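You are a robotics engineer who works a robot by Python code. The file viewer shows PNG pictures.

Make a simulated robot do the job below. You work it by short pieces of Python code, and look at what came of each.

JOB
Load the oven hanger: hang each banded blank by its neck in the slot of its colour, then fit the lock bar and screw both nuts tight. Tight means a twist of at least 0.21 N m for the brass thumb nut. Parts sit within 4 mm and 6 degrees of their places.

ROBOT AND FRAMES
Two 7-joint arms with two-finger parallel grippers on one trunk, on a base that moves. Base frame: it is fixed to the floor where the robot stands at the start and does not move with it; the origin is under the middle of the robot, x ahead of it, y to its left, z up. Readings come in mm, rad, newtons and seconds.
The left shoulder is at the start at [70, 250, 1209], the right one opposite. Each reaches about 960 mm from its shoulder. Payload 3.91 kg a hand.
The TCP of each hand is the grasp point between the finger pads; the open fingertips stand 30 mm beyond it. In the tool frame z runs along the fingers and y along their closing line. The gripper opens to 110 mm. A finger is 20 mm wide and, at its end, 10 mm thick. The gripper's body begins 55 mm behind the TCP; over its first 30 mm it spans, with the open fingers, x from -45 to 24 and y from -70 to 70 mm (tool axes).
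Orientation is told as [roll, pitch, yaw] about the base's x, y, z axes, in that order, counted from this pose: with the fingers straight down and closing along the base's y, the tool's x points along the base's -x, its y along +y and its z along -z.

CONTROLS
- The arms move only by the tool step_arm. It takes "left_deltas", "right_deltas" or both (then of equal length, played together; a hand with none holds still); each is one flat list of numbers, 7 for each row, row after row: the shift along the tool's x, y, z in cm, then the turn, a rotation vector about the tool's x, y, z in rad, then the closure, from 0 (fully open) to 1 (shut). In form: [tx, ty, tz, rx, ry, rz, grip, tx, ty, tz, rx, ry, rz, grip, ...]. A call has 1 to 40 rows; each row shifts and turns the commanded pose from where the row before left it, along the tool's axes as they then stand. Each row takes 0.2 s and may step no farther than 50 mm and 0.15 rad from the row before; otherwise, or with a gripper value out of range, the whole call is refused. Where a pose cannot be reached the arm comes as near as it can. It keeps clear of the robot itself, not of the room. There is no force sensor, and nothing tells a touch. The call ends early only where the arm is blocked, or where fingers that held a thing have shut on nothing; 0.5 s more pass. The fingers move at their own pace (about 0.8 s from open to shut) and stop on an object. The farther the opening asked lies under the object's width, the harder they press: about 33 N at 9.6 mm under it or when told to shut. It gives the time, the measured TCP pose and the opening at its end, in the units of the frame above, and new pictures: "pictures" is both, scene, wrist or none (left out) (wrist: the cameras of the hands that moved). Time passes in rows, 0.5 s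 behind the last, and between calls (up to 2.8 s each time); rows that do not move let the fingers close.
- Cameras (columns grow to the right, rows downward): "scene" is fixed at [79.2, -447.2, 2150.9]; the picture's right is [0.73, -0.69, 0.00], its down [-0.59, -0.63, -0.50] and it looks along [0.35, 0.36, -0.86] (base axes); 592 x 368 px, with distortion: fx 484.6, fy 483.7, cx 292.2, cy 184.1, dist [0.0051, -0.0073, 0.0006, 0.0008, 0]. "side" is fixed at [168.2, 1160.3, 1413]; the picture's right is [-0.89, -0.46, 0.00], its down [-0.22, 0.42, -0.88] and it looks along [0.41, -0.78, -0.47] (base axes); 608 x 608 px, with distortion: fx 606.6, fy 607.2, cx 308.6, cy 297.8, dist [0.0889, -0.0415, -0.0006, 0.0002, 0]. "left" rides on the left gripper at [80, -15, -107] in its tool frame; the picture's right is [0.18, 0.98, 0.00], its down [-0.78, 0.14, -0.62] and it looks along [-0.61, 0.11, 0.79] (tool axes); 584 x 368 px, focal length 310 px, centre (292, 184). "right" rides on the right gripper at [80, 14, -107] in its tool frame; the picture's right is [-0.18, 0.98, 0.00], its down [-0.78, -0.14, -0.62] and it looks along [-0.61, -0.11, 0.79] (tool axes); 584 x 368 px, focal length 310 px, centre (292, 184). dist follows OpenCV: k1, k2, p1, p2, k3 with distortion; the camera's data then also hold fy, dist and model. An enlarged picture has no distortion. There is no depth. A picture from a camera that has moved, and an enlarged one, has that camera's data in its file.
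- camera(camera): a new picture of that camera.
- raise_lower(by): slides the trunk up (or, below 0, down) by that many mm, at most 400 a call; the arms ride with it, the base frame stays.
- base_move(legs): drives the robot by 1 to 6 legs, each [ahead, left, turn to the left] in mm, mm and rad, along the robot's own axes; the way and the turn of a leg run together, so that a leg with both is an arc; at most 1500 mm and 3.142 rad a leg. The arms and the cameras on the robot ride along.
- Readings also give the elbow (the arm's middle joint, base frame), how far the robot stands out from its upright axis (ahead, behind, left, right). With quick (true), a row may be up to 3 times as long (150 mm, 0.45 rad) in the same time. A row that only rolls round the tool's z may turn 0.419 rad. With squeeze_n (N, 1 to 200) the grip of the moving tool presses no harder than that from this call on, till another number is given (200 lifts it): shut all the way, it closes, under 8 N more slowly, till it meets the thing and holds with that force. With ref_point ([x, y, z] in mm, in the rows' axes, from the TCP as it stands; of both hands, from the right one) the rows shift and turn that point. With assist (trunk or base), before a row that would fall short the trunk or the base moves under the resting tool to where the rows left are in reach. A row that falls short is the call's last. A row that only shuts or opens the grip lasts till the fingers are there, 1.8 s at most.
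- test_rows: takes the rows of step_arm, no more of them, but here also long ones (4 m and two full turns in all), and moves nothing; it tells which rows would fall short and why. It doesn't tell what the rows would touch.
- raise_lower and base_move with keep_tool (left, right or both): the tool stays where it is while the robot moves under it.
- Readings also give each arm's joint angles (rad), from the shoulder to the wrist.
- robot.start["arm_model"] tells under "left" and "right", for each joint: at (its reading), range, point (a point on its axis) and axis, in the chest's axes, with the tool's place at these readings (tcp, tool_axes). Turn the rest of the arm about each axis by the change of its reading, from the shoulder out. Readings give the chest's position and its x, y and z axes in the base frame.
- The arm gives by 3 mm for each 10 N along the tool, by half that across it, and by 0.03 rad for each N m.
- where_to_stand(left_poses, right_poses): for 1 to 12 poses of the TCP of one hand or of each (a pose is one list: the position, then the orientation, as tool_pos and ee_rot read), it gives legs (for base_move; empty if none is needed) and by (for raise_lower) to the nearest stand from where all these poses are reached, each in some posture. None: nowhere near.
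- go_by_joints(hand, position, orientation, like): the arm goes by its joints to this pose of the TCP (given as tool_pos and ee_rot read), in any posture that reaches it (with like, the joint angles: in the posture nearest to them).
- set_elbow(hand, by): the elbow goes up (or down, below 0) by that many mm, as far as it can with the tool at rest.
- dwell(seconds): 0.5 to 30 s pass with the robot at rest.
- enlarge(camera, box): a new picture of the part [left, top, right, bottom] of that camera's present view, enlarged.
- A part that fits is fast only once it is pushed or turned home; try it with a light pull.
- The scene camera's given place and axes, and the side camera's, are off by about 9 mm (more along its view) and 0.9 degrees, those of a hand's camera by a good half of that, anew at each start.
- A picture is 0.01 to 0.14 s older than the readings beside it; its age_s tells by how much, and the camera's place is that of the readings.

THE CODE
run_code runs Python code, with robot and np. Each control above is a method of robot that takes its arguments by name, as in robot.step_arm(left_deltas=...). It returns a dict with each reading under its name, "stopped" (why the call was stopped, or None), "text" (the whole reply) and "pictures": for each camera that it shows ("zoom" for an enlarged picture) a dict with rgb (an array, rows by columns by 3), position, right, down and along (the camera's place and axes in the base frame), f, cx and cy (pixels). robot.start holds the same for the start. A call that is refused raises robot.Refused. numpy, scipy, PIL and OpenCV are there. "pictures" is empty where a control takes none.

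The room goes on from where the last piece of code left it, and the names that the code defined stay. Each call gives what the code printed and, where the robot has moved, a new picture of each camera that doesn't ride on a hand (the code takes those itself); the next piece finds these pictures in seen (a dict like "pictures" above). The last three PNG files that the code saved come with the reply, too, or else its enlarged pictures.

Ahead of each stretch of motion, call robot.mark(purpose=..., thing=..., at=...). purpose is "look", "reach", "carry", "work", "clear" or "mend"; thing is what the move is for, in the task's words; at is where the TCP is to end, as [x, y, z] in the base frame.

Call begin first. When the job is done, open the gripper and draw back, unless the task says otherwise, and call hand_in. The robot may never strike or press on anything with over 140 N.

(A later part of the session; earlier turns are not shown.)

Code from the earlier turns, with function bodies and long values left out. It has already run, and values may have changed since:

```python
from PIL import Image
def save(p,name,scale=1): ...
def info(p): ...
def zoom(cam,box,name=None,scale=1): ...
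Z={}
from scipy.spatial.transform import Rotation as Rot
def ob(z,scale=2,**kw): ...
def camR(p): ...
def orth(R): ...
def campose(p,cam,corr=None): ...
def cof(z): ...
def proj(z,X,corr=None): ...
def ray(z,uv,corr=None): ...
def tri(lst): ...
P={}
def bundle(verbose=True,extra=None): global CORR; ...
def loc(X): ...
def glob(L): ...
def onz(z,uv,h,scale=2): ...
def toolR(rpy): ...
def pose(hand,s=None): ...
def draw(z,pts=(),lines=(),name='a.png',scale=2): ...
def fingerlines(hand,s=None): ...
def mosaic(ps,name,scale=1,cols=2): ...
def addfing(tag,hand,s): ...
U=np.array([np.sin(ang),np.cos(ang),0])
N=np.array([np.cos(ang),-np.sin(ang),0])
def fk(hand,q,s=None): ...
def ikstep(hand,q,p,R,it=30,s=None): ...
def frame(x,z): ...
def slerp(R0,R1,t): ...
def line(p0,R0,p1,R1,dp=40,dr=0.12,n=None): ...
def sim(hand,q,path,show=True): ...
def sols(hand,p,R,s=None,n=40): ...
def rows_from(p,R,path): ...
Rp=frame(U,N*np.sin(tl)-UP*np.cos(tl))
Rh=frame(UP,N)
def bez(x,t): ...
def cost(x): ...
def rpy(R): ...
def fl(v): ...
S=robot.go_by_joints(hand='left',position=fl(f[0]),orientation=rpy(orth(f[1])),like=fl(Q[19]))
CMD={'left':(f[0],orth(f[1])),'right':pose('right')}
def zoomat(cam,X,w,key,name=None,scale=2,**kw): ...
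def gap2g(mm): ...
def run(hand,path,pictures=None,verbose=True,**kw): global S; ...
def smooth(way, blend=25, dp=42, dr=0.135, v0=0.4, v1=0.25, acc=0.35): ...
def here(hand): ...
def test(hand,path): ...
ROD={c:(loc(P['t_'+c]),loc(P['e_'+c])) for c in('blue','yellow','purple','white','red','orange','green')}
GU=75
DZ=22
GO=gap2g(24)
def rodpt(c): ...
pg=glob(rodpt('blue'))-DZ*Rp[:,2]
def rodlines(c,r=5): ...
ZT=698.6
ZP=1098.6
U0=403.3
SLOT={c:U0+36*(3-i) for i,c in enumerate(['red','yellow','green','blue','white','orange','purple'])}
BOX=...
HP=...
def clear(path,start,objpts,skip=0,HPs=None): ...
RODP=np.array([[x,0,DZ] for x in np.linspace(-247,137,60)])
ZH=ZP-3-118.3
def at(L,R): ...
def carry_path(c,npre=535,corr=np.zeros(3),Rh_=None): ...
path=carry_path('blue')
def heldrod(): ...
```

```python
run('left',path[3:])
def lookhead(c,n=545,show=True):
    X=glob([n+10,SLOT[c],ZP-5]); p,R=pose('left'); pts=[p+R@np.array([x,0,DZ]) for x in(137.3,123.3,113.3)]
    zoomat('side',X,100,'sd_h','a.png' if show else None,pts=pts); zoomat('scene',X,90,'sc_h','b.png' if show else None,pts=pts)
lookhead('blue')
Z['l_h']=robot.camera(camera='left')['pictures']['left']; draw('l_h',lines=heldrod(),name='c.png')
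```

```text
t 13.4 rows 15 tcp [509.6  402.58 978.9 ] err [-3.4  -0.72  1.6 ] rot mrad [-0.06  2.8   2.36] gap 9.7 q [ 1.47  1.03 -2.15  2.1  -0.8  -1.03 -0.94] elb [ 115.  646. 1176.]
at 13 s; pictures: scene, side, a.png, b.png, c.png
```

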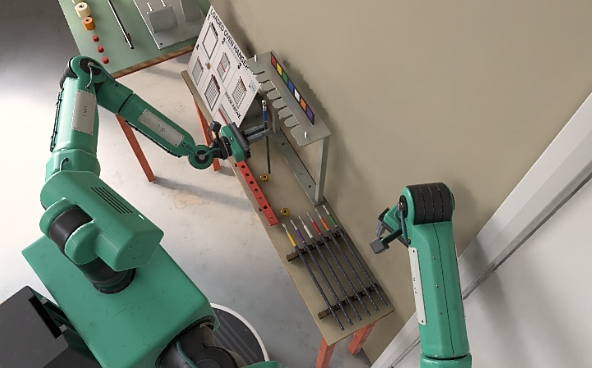

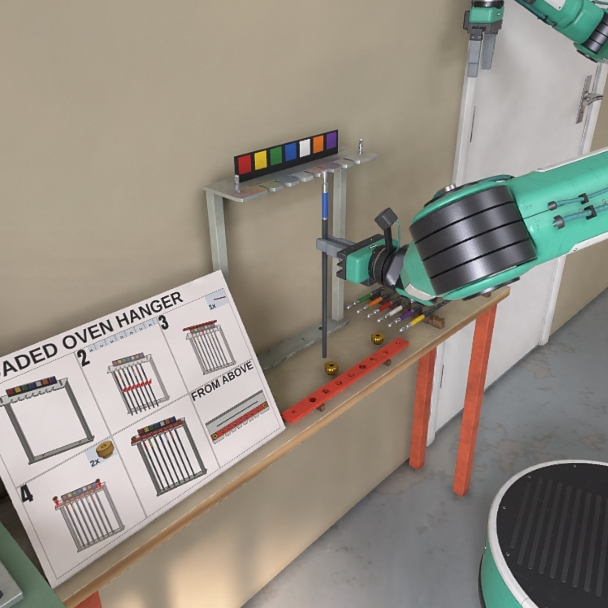

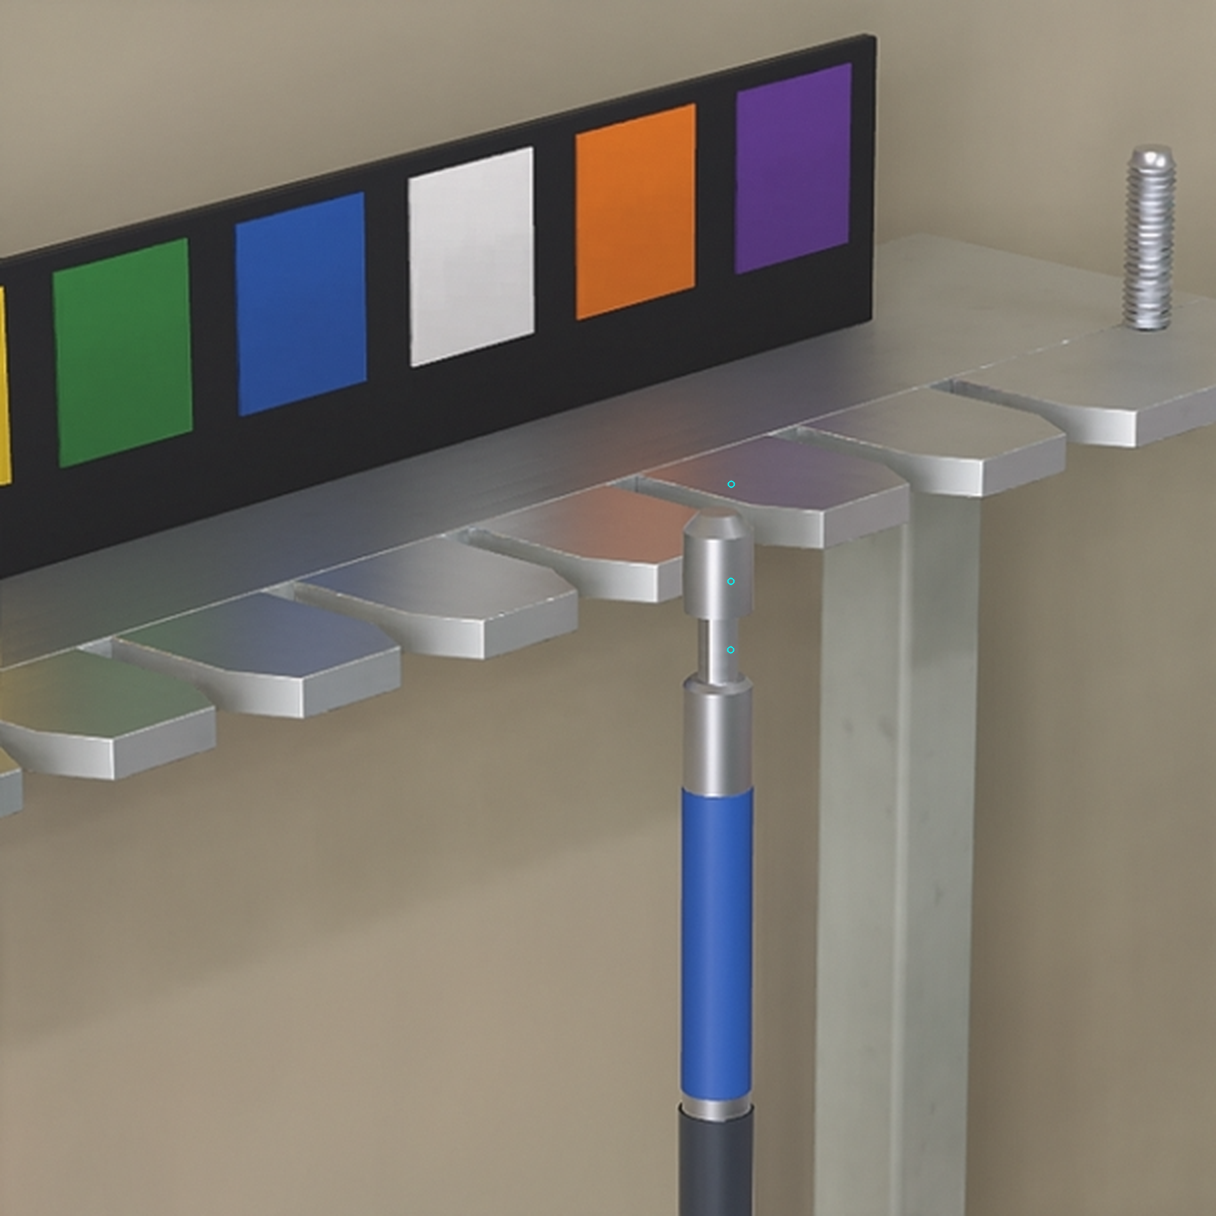

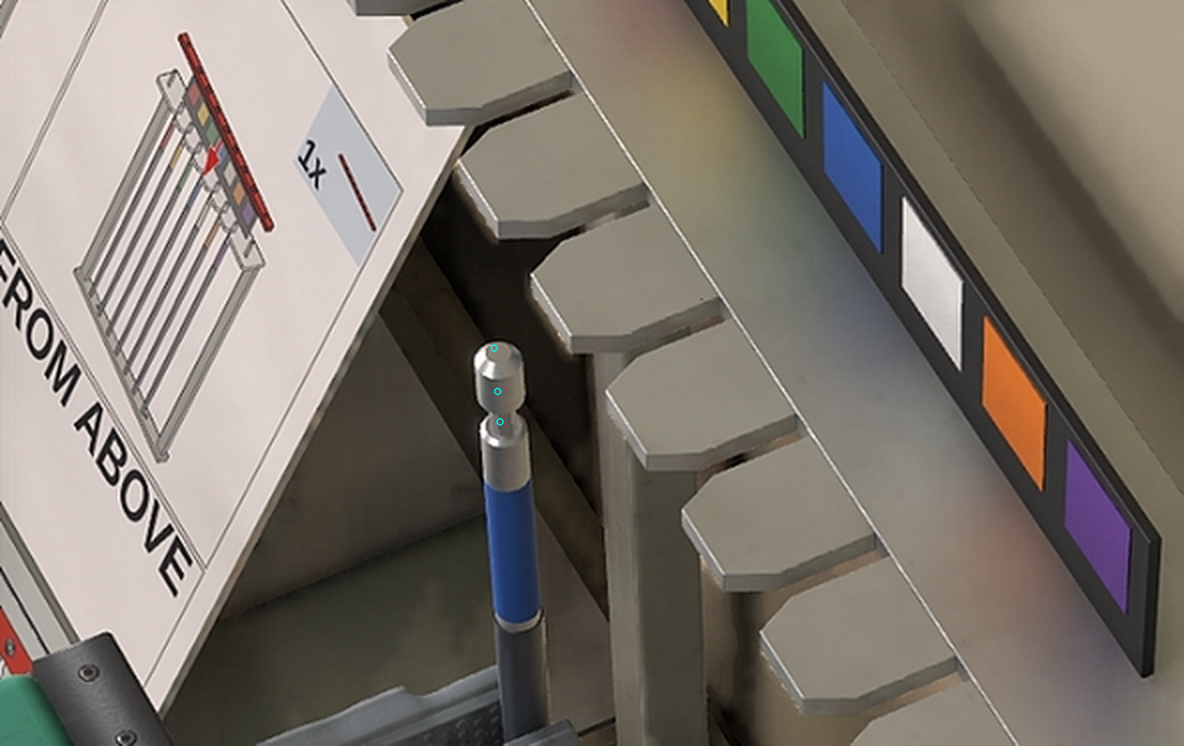

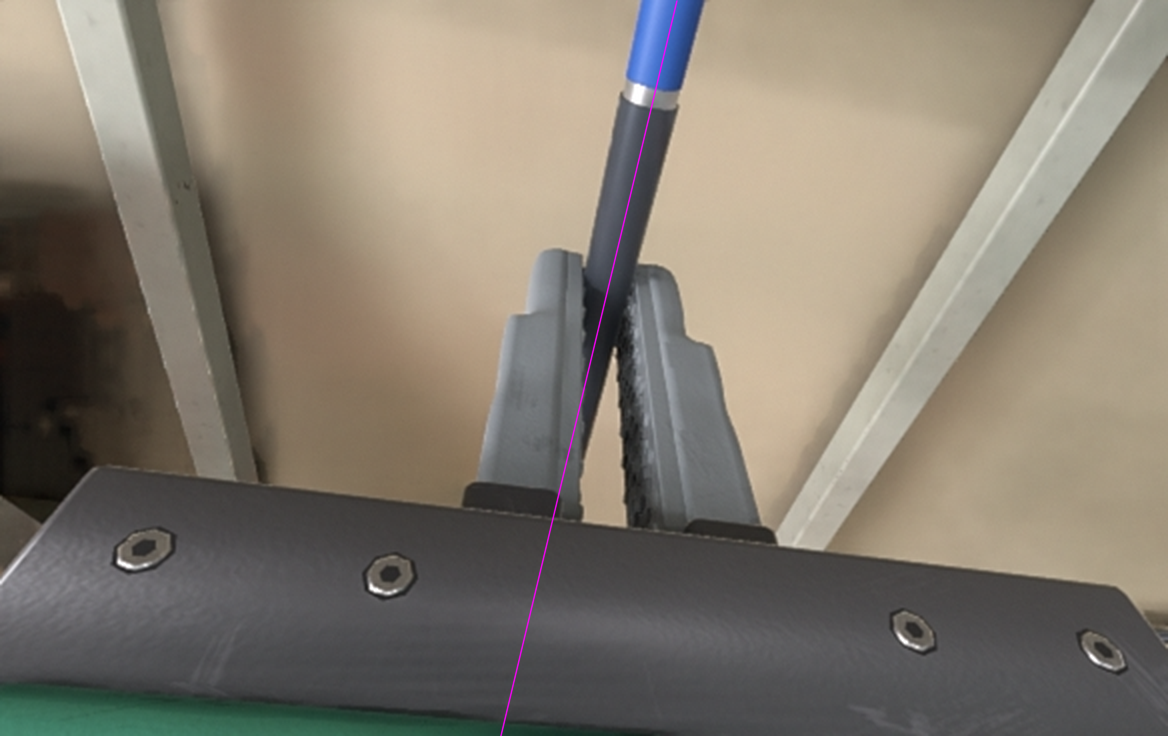

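```python
p0_,R0_=pose('left',robot.start); CAMT={'left':(np.array([80.4,-14.6,-107.3]),orth(R0_.T@camR(robot.start['pictures']['left'])))}
p0_,R0_=pose('right',robot.start); CAMT['right']=(np.array([80.4,14.5,-107.3]),orth(R0_.T@camR(robot.start['pictures']['right'])))
def settled(hand,pic=None):
    pic=pic or robot.camera(camera=hand)['pictures'][hand]; R=orth(camR(pic))@CAMT[hand][1].T; return pic['position']-R@CAMT[hand][0],R
def rep(hand):
    p,R=settled(hand); print('settled',loc(p),'err',loc(p-CMD[hand][0]),'rot',1000*loc(Rot.from_matrix(R@CMD[hand][1].T).as_rotvec())); return p,R
rep('left')
def t2(**kw):
    X,e=tri([(z,np.array(uv)/2) for z,uv in kw.items()]); return loc(X),np.array(e)
print('tip',t2(sd_h=(718,514),sc_h=(498,351)))
print('studR',t2(sd_h=(1152,149),sc_top=(617,480)))
print('T4l',t2(sd_h=(657,565),sc_h=(607,392)),'T3r',t2(sd_h=(577,591),sc_h=(571,337)))
def zat(z,uv,L):
    o,d=ray(z,np.array(uv)/2); X=glob(L); t=((X-o)[:2]@d[:2])/(d[:2]@d[:2]); return (o+t*d)[2]
L=t2(sd_h=(718,514),sc_h=(498,351))[0]
for v in(514,533,609,680,688,788,1090): print(v,zat('sd_h',(718,v),L))
print('plate',[zat('sd_h',(657,v),[553.6,394.7,0]) for v in(565,602)])
for k in ('l_1','l_2','l_3'): print(loc(settled('left',Z[k])[0]))
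Z['sd_t']=zoom('side',[275,290,375,390]);Z['sc_t']=zoom('scene',[225,140,315,196]); mosaic([Z['sd_t'],Z['sc_t']],'a.png')
```

```text
settled [510.58 402.75 977.56] err [-2.42 -0.55  0.26] rot [-1.88  2.47  0.66]
tip (array([ 533.3 ,  404.37, 1112.18]), array([0.35, 0.35]))
studR (array([ 583.65,  247.99, 1126.81]), array([0.12, 0.12]))
T4l (array([ 553.61,  394.71, 1098.33]), array([0.01, 0.01])) T3r (array([ 553.44,  411.69, 1098.34]), array([0.02, 0.02]))
514 1111.9738644425358
533 1109.2366506150152
609 1098.219407416576
680 1087.8270395995141
688 1086.649954643848
788 1071.830669970615
1090 1025.85491040982
plate [np.float64(1098.3427443826831), np.float64(1092.8596139261876)]
[412.24 116.32 906.34]
[433.17  75.65 761.65]
[446.65  75.63 741.43]
at 13 s; pictures: a.png
```

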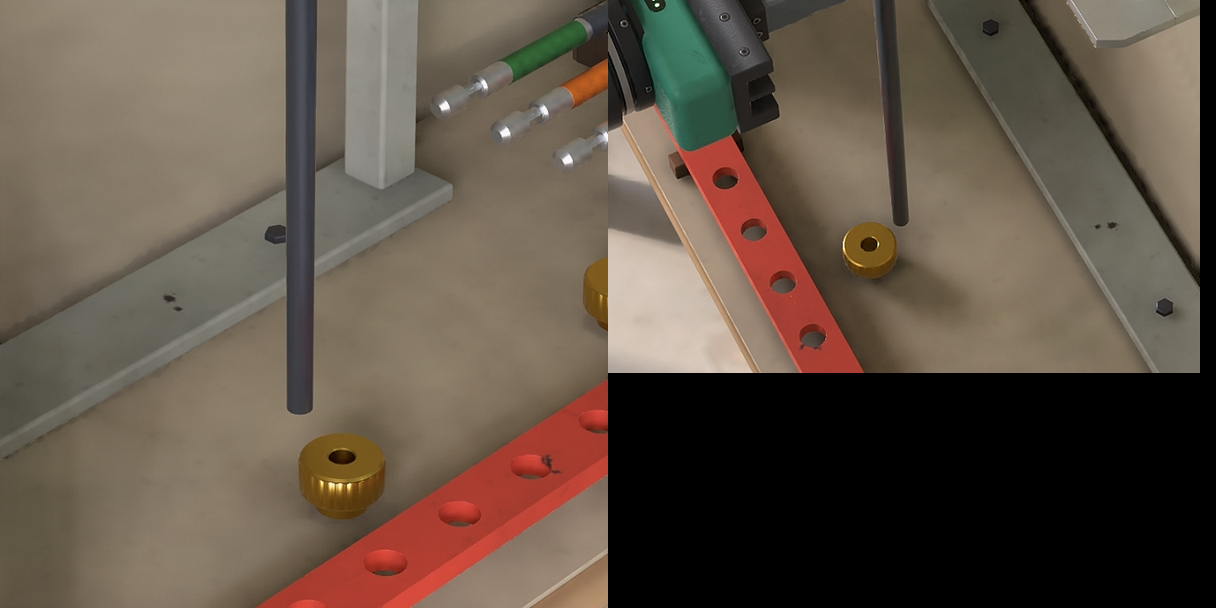

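```python
print('tail',t2(sd_t=(600,816),sc_t=((901-608)*2,219*2)))
p,R,g=here('left')
run('left',[(p+glob([9,-1.1,2.6]),R,1),(p+glob([17,-1.1,2.6]),R,1),(p+glob([21,-1.1,2.6]),R,1)])
rep('left')
def lookhead(c,n=560,name='a.png'):
    X=glob([n,SLOT[c],ZP+3]); ims=[]
    for cam,w,k in(('side',100,'sd_h'),('scene',90,'sc_h')):
        zoomat(cam,X,w,k); uv=proj(k,X); x0,y0=int(uv[0])-100,int(uv[1])-90; q=dict(Z[k]); 
        q['rgb']=np.array(Image.fromarray(q['rgb']).crop((x0,y0,x0+200,y0+180)).resize((600,540),Image.LANCZOS)); q['f']*=3; q['cx']=(q['cx']-x0)*3; q['cy']=(q['cy']-y0)*3; Z[k+'3']=q; ims.append(q)
    mosaic(ims,name)
def t3(a,b):
    X,e=tri([('sd_h3',np.array(a)),('sc_h3',np.array(b)-[600,0])]); return loc(X),np.array(e)
lookhead('blue')
for k in('sd_h3','sc_h3'): print(proj(k,glob([554.3,403.3,1114.7])))
```

```text
tail (array([532.3 , 404.32, 727.86]), array([0.06, 0.06]))
t 14.4 rows 3 tcp [532.82 402.18 980.3 ] err [-1.18 -0.02  0.4 ] rot mrad [-0.07  3.8   1.36] gap 9.7 q [ 1.48  1.   -2.13  2.06 -0.76 -1.   -0.93] elb [ 130.  641. 1176.]
settled [532.39 402.68 979.65] err [-1.61  0.48 -0.25] rot [-1.83  3.55  3.47]
[343.12 149.75]
[260.82 223.82]
at 14 s; pictures: scene, side, a.png
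```

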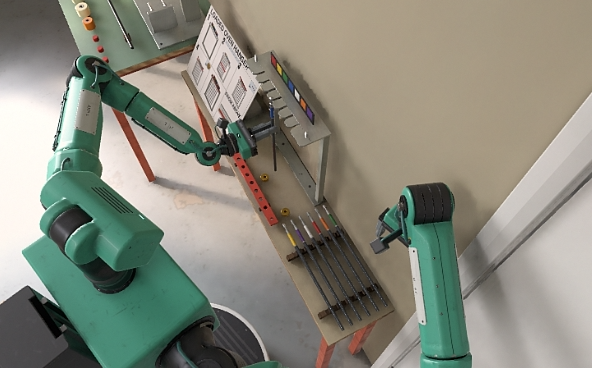

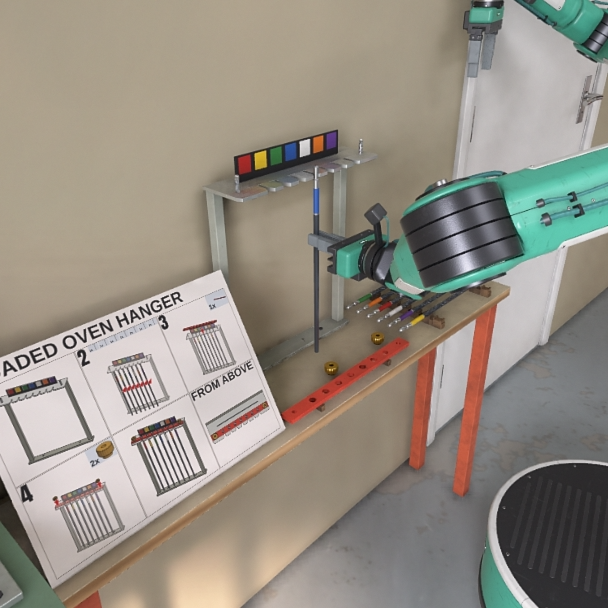

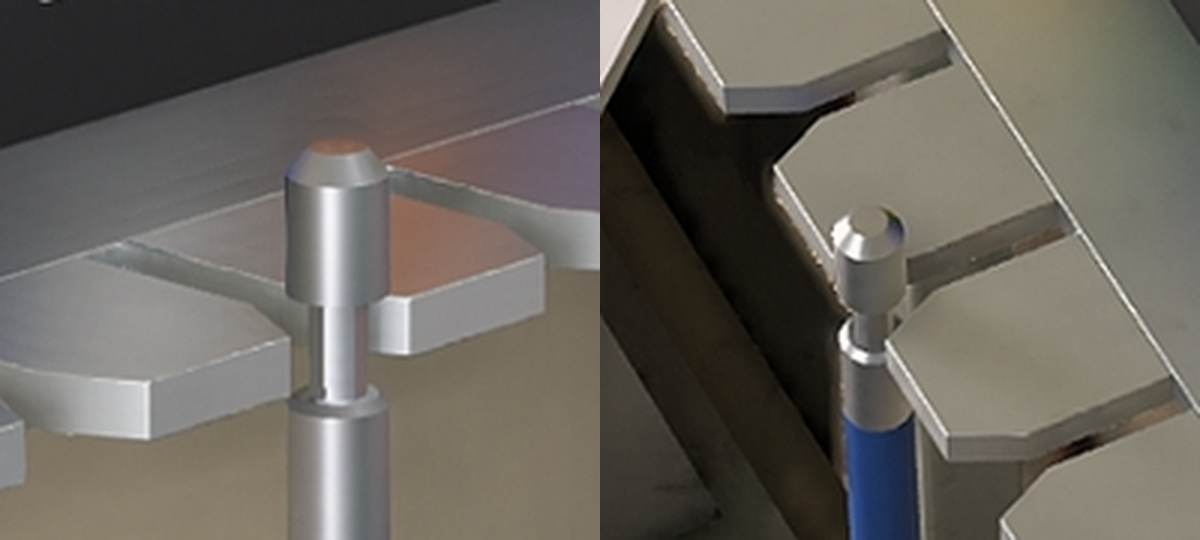

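```python
L,e=t3((338,147),(868,221)); print(L,e)
ZTIP=1114.6; NEND=583.7
def slide_in(c,L,drop=1.8):
    p,R,g=here('left'); dn=NEND-L[0]; du=SLOT[c]-L[1]; dz=ZTIP-L[2]
    ns=[]; x=0
    if L[0]<548: x=548-L[0]; ns.append(x)
    k=int(np.ceil((dn-3-x)/9)); ns+=list(x+(dn-3-x)*np.arange(1,k+1)/k)
    path=[(p+glob([a,du,dz]),R,1) for a in ns]+[(p+glob([dn,du,dz]),R,1),(p+glob([dn,du,dz-drop]),R,1)]
    run('left',path); rep('left'); lookhead(c,580); print('cmd rod',loc(CMD['left'][0]+DZ*CMD['left'][1][:,2]))
    for k in('sd_h3','sc_h3'): print(proj(k,glob([NEND,SLOT[c],1112.3])))
slide_in('blue',L)
```

```text
[ 555.28  403.11 1114.81] [0.12 0.12]
t 15.6 rows 5 tcp [561.42 401.87 979.1 ] err [-1.01 -0.52  1.21] rot mrad [ 0.41 -1.75 -0.64] gap 9.7 q [ 1.48  0.94 -2.12  1.97 -0.75 -0.98 -0.9 ] elb [ 151.  628. 1175.]
settled [560.86 403.48 978.54] err [-1.56  1.09  0.64] rot [-2.14 -2.83  1.14]
cmd rod [584.42 402.39 977.89]
[273.94 154.87]
[322.91 211.11]
at 16 s; pictures: scene, side, a.png
```

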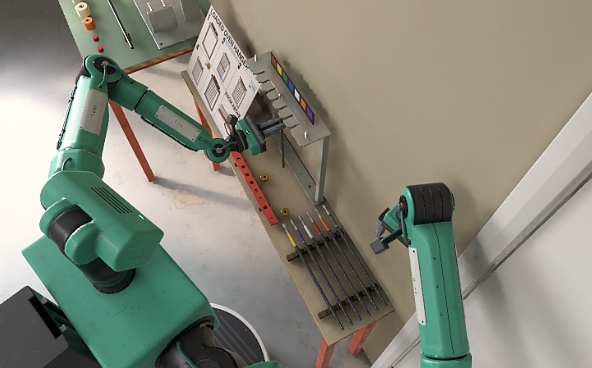

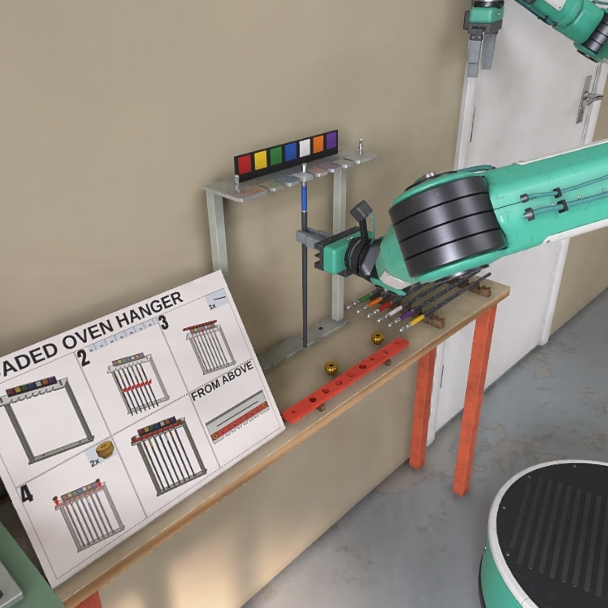

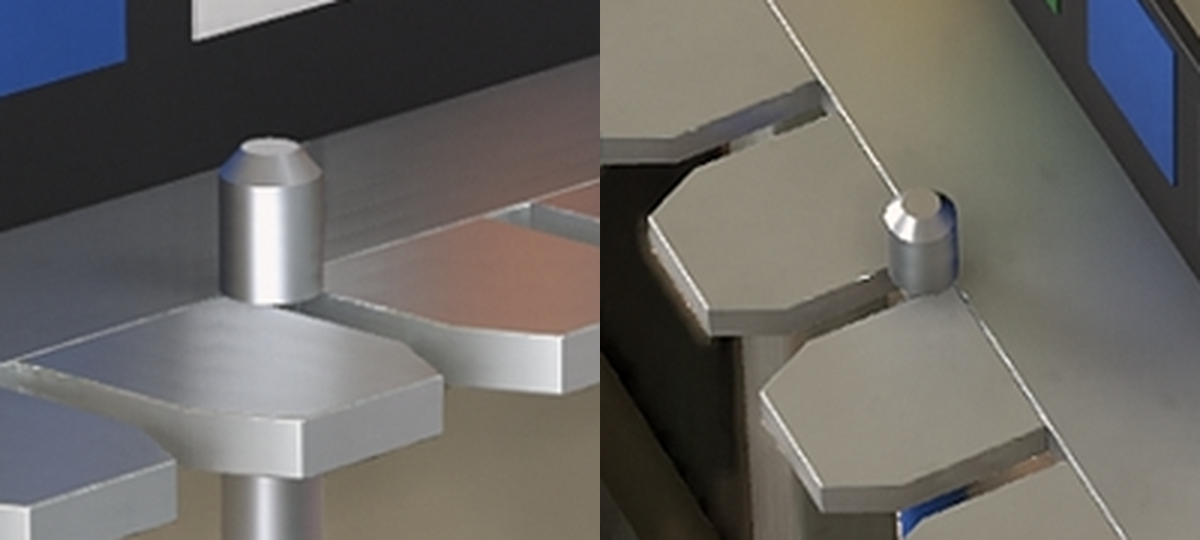

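```python
print(t3((271,147),(921,204)))
BOX['hung']=([578,290,727],[589,517,ZP])
def release_and_reach(prev,c):
    p,R,g=here('left')
    robot.mark(purpose='clear',thing=prev+' blank',at=fl(p-45*N))
    run('left',[(p,R,GO),(p-8*N,R,GO),(p-25*N,R,GO),(p-45*N,R,GO)])
    pg=at(rodpt(c),Rp)
    robot.mark(purpose='reach',thing=c+' blank',at=fl(pg))
    Rm=slerp(R,Rp,0.6); a=loc(CMD['left'][0]); b=loc(pg-55*Rp[:,2]); m=a+(b-a)*0.6; m[0]=min(m[0],505)
    path=smooth([here('left'),(glob(m),Rm,GO),(pg-55*Rp[:,2],Rp,GO),(pg,Rp,GO,22)],blend=20)
    cl=clear(path[:-2],here('left'),None); print(len(path),cl); t=test('left',path); assert t.startswith('every'),t
    assert all(v[0]>12 for k,v in cl.items() if k[1] not in('rack','table'))
    run('left',path); rep('left')
    Z['l_g']=robot.camera(camera='left')['pictures']['left']; p,R=settled('left',Z['l_g'])
    draw('l_g',lines=[[p+R@np.array([x,0,DZ]) for x in(-100,52.3)]],name='b.png',scale=1)
    lookhead(prev,580)
    for k in('sd_h3','sc_h3'): print(proj(k,glob([NEND,SLOT[prev],1112.3])))
release_and_reach('blue','yellow')
```

```text
(array([ 583.65,  403.81, 1113.23]), array([0.06, 0.06]))
t 17.1 rows 4 tcp [517.82 400.78 979.5 ] err [ 0.4  -1.61  1.61] rot mrad [ 0.1  -0.79  1.36] gap 24.0 q [ 1.48  1.02 -2.15  2.09 -0.79 -1.03 -0.93] elb [ 118.  635. 1178.]
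18 {('hand', 'table'): (20.1, 15), ('hand', 'rack'): (0.0, 15), ('hand', 'hung'): (31.1, 0)}
t 21.1 rows 18 tcp [475.85  73.75 739.2 ] err [ 1.03 -1.25 -1.8 ] rot mrad [-0.    2.87  1.75] gap 24.0 q [ 0.78  0.27 -1.58  1.78  0.18 -1.35 -0.23] elb [236. 422. 932.]
settled [476.13  74.95 740.27] err [ 1.31 -0.05 -0.73] rot [-0.23  3.03  4.24]
[273.94 154.87]
[322.91 211.11]
at 21 s; pictures: scene, side, b.png, a.png
```

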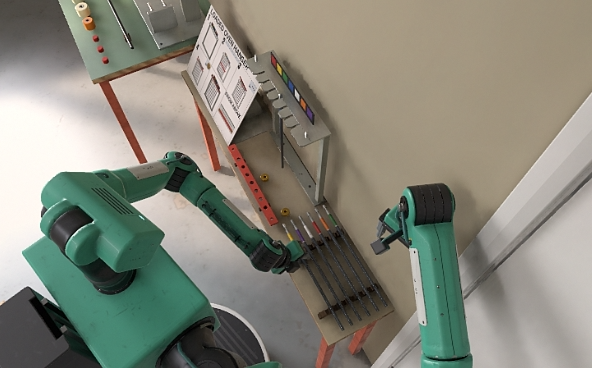

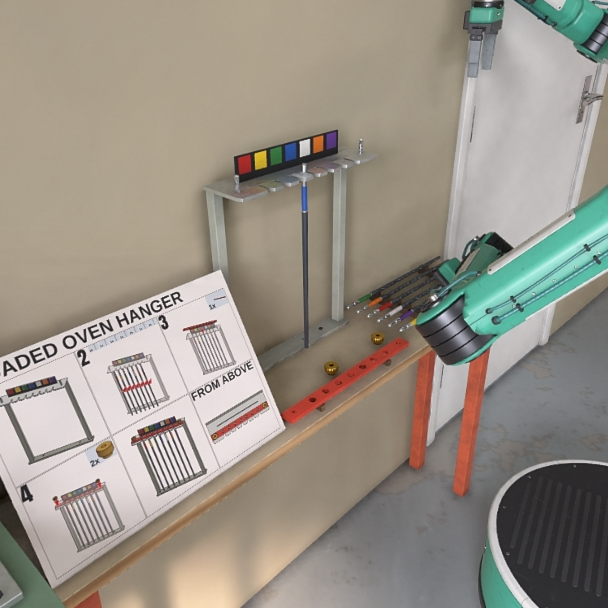

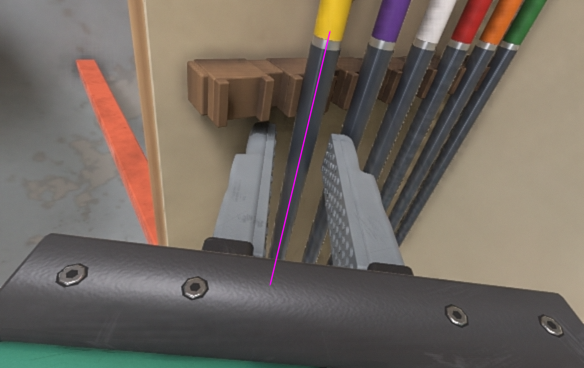

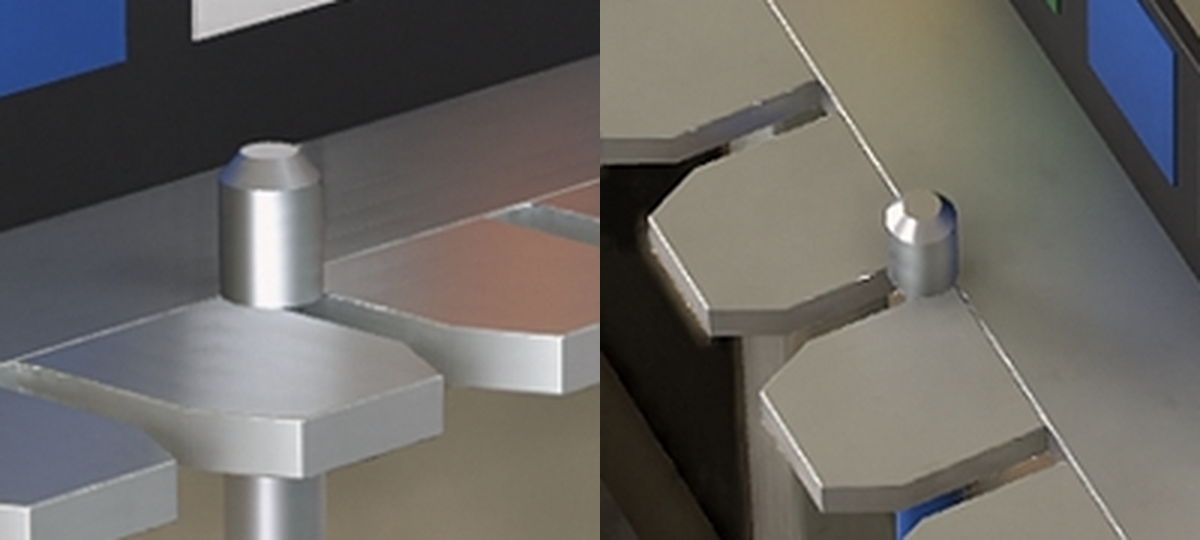

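```python
def grip_and_carry(c):
    p,R,g=here('left'); run('left',[(p,R,1.0)]); assert 8<S['left_finger_gap']<11.5
    robot.mark(purpose='carry',thing=c+' blank',at=fl(at([NEND,SLOT[c],ZH+0.6],Rh)))
    path=carry_path(c,542,np.array([0.8,-0.9,2.4])); cl=clear(path,here('left'),RODP,skip=2); print(len(path),cl); t=test('left',path); assert t.startswith('every'),t
    assert all(v[0]>9 for k,v in cl.items())
    run('left',path); p,R=rep('left'); lookhead(c,548)
    for k in('sd_h3','sc_h3'): print(proj(k,glob([541,SLOT[c],ZTIP])))
grip_and_carry('yellow')
```

```text
t 21.7 rows 1 tcp [475.87  73.66 739.3 ] err [ 1.06 -1.34 -1.7 ] rot mrad [-0.    4.87  1.75] gap 9.7 q [ 0.78  0.27 -1.58  1.78  0.18 -1.35 -0.23] elb [239. 422. 931.]
19 {('obj', 'table'): (34.1, 18), ('obj', 'plate'): (10.2, 18), ('obj', 'bar'): (35.1, 14), ('obj', 'nutB'): (38.4, 15), ('obj', 'rack'): (30.2, 2), ('obj', 'hung'): (35.2, 18), ('hand', 'rack'): (17.6, 2), ('hand', 'hung'): (27.2, 18)}
t 26.4 rows 19 tcp [521.15 473.53 980.4 ] err [ 0.35 -0.87  0.7 ] rot mrad [-0.66  0.45  4.54] gap 9.7 q [ 1.42  1.16 -2.04  2.   -0.9  -0.82 -0.83] elb [  66.  649. 1172.]
settled [520.93 474.63 978.13] err [ 0.13  0.23 -1.57] rot [-3.25  2.04  3.05]
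[353.8  149.24]
[252.11 228.51]
at 26 s; pictures: scene, side, a.png
```

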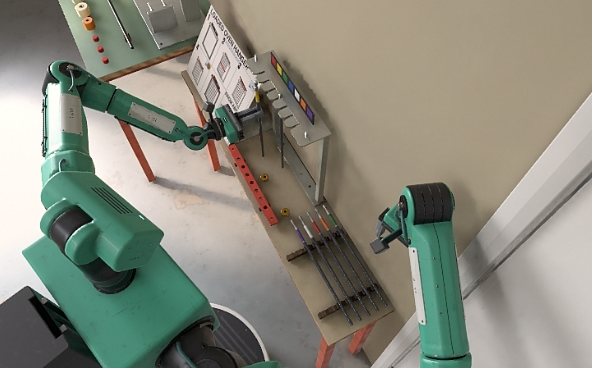

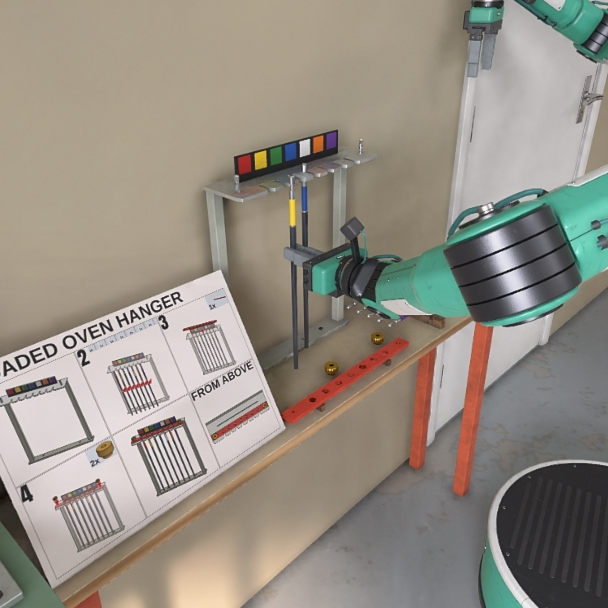

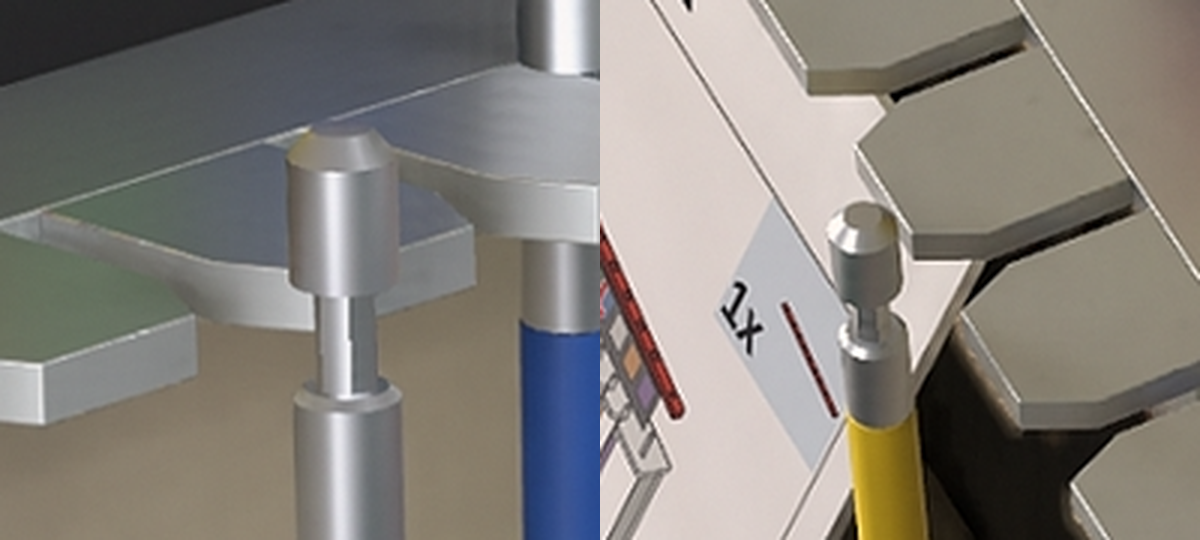

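```python
ZTIP=1114.9
L,e=t3((341,130),(861,216)); print(L,e)
assert e.max()<0.8
slide_in('yellow',L,2.0)
```

```text
[ 542.55  475.44 1116.15] [0.09 0.09]
t 28.3 rows 7 tcp [561.27 474.04 976.6 ] err [-0.68 -0.22  0.15] rot mrad [-1.54  0.92  2.54] gap 9.7 q [ 1.42  1.07 -2.02  1.89 -0.88 -0.8  -0.8 ] elb [  99.  646. 1171.]
settled [561.58 474.89 975.7 ] err [-0.36  0.64 -0.74] rot [-6.86 -0.04  4.51]
cmd rod [583.95 474.26 976.45]
[269.5  149.98]
[320.38 211.  ]
at 28 s; pictures: scene, side, a.png
```

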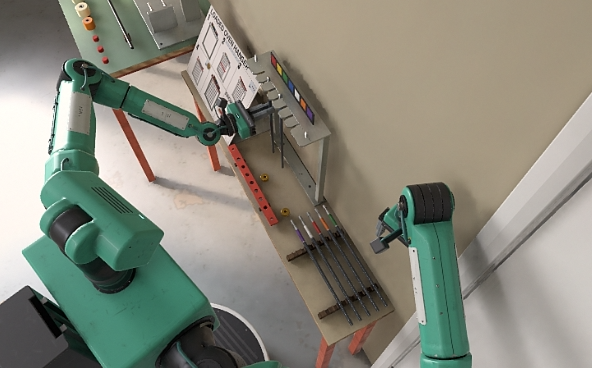

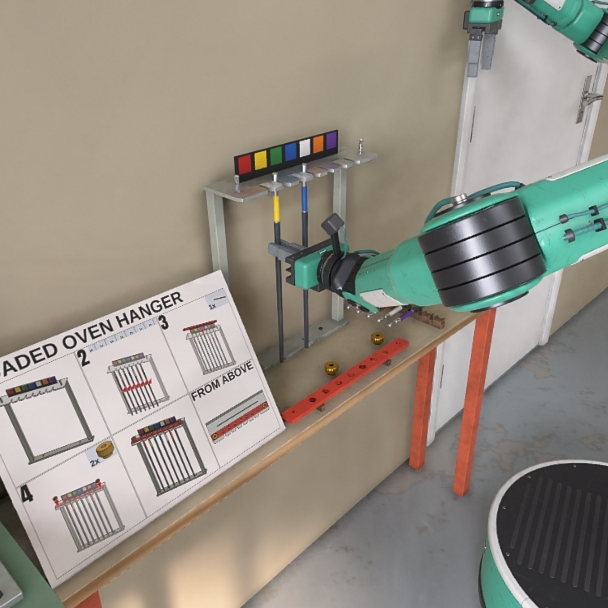

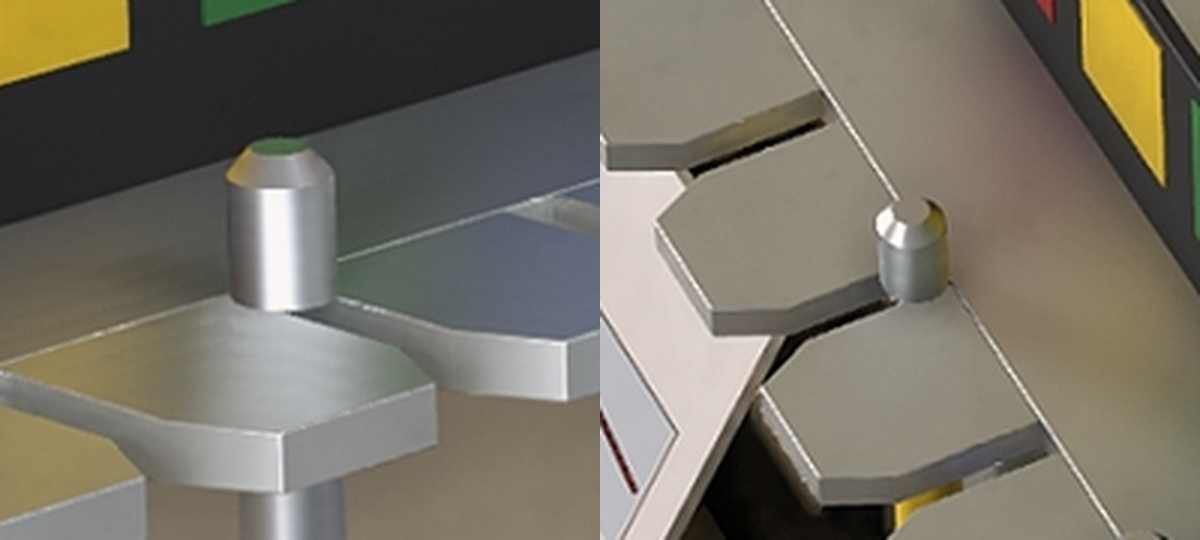

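```python
L,e=t3((279,146),(911,213)); print(L,e)
def nudge(dn):
    p,R,g=here('left'); run('left',[(p+dn*N,R,1)])
if L[0]<582.8: nudge(NEND-L[0])
release_and_reach('yellow','purple')
```

```text
[ 582.26  475.26 1112.86] [0.15 0.15]
t 28.8 rows 1 tcp [563.66 474.41 976.9 ] err [0.27 0.16 0.45] rot mrad [-0.73 -0.33  2.54] gap 9.7 q [ 1.42  1.07 -2.02  1.89 -0.88 -0.8  -0.8 ] elb [ 101.  647. 1170.]
t 30.3 rows 4 tcp [516.11 474.79 977.9 ] err [-2.28  0.53  1.45] rot mrad [-2.54  1.17  4.54] gap 24.1 q [ 1.4   1.16 -2.03  2.   -0.92 -0.82 -0.82] elb [  63.  653. 1168.]
18 {('hand', 'table'): (20.1, 15), ('hand', 'rack'): (0.0, 15), ('hand', 'hung'): (29.8, 0)}
t 35.0 rows 18 tcp [503.97  73.3  741.3 ] err [-0.87 -1.7   0.24] rot mrad [3.   1.87 1.75] gap 24.1 q [ 0.82  0.25 -1.58  1.71  0.23 -1.31 -0.25] elb [253. 408. 940.]
settled [504.38  74.96 741.56] err [-0.45 -0.04  0.5 ] rot [2.36 3.14 4.3 ]
[269.5  149.98]
[320.38 211.  ]
at 35 s; pictures: scene, side, b.png, a.png
```

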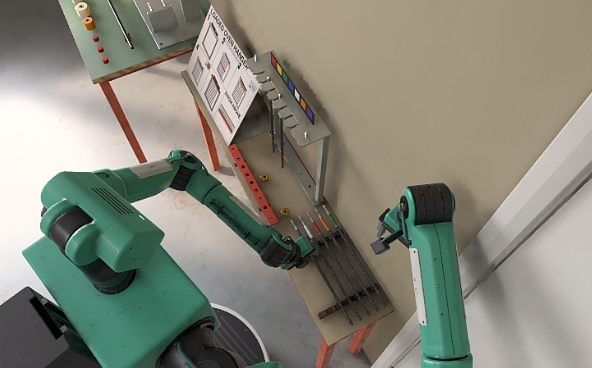

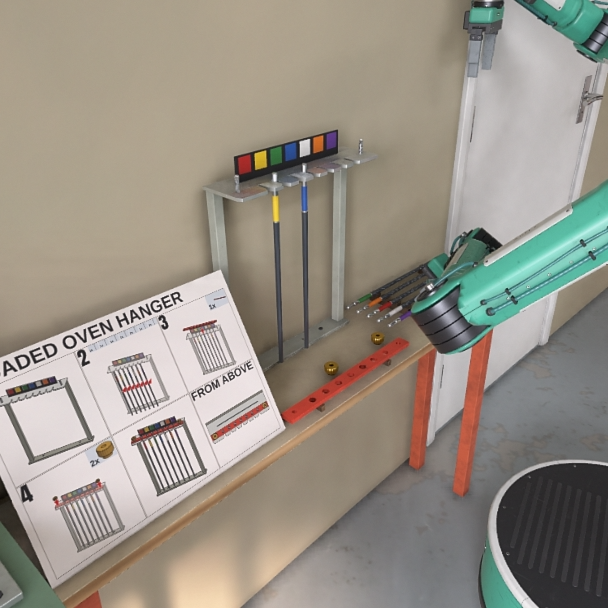

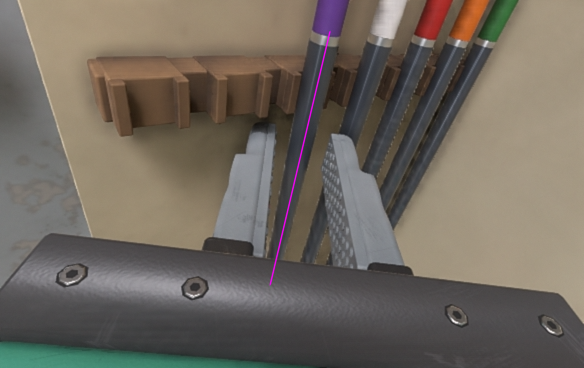

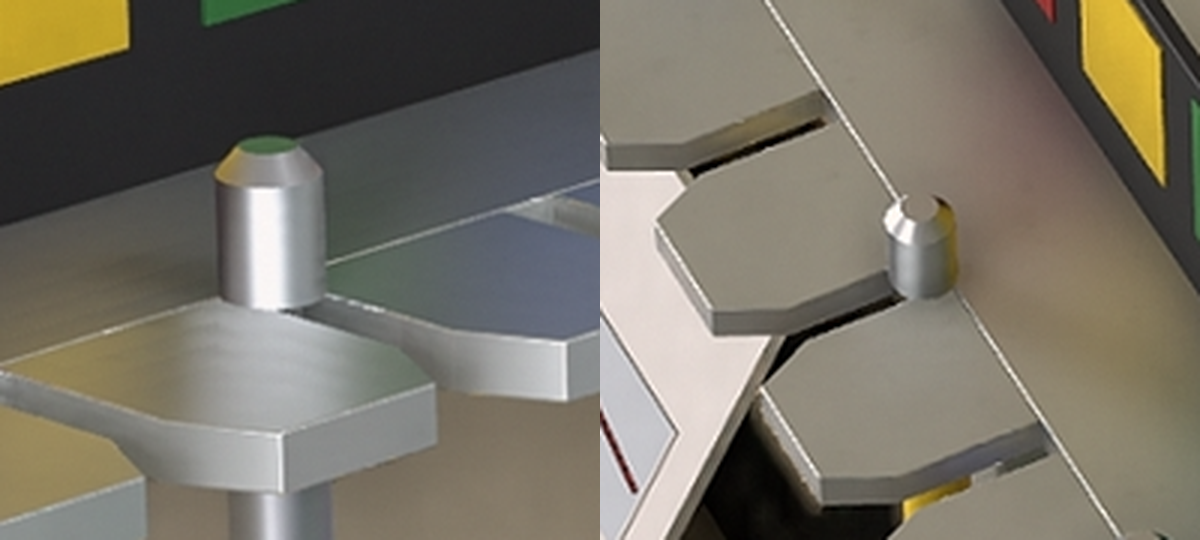

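```python
ZTIP=1115.1; NEND=583.9
grip_and_carry('purple')
```

```text
t 35.6 rows 1 tcp [503.54  73.7  741.2 ] err [-1.29 -1.3   0.14] rot mrad [ 0.   -3.13  0.75] gap 10.0 q [ 0.82  0.25 -1.58  1.72  0.22 -1.31 -0.24] elb [251. 417. 940.]
18 {('obj', 'table'): (34.1, 17), ('obj', 'plate'): (10.2, 17), ('obj', 'bar'): (36.8, 14), ('obj', 'nutA'): (32.9, 17), ('obj', 'rack'): (24.6, 13), ('obj', 'hung'): (35.2, 17), ('hand', 'rack'): (20.5, 2), ('hand', 'hung'): (27.2, 17)}
t 39.7 rows 18 tcp [517.6  295.52 981.3 ] err [-3.2   1.12  1.6 ] rot mrad [ 2.06  3.19 -0.64] gap 10.0 q [ 1.46  0.76 -2.17  2.16 -0.63 -1.31 -1.06] elb [ 211.  597. 1167.]
settled [518.18 295.85 979.49] err [-2.62  1.45 -0.21] rot [-2.    1.33  2.59]
[359.62 151.99]
[255.11 230.76]
at 40 s; pictures: scene, side, a.png
```

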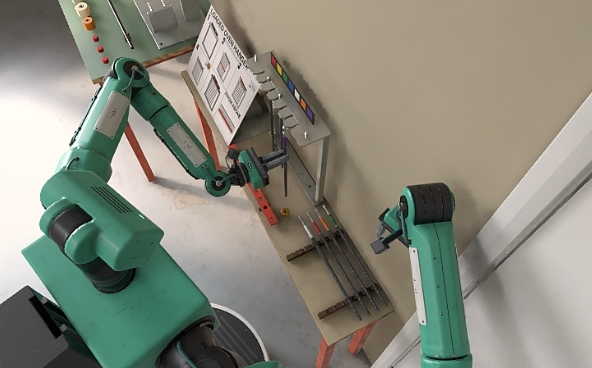

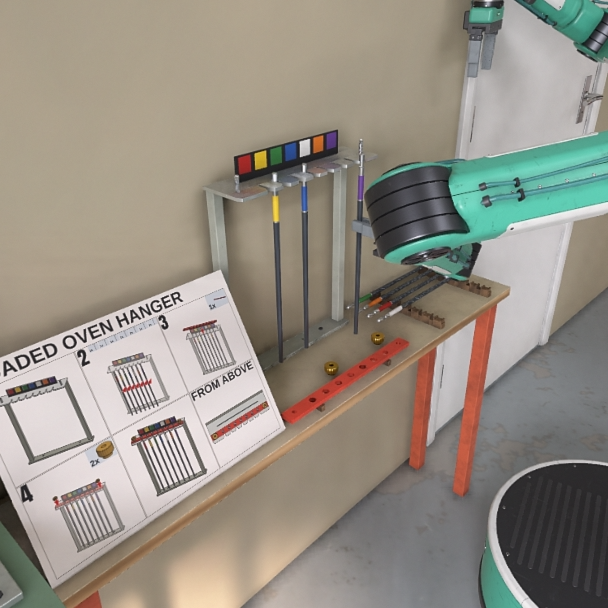

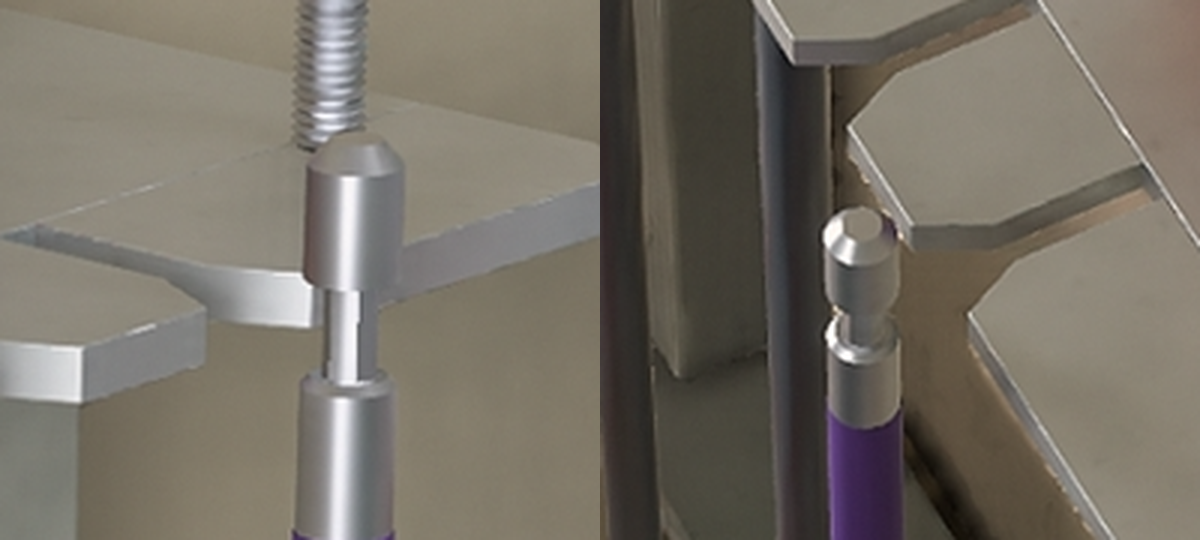

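```python
L,e=t3((356,138),(860,223)); print(L,e)
assert e.max()<0.8
slide_in('purple',L,1.8)
```

```text
[ 541.68  295.21 1116.41] [0.07 0.07]
t 41.4 rows 7 tcp [561.34 296.44 977.1 ] err [-1.68  1.95  0.51] rot mrad [ 2.91 -5.01  4.36] gap 10.0 q [ 1.48  0.7  -2.15  2.04 -0.6  -1.24 -1.02] elb [ 232.  582. 1169.]
settled [561.78 295.45 977.97] err [-1.24  0.96  1.38] rot [ 0.64 -5.34  0.75]
cmd rod [585.02 294.49 976.59]
[276.4  161.48]
[328.62 212.08]
at 41 s; pictures: scene, side, a.png
```

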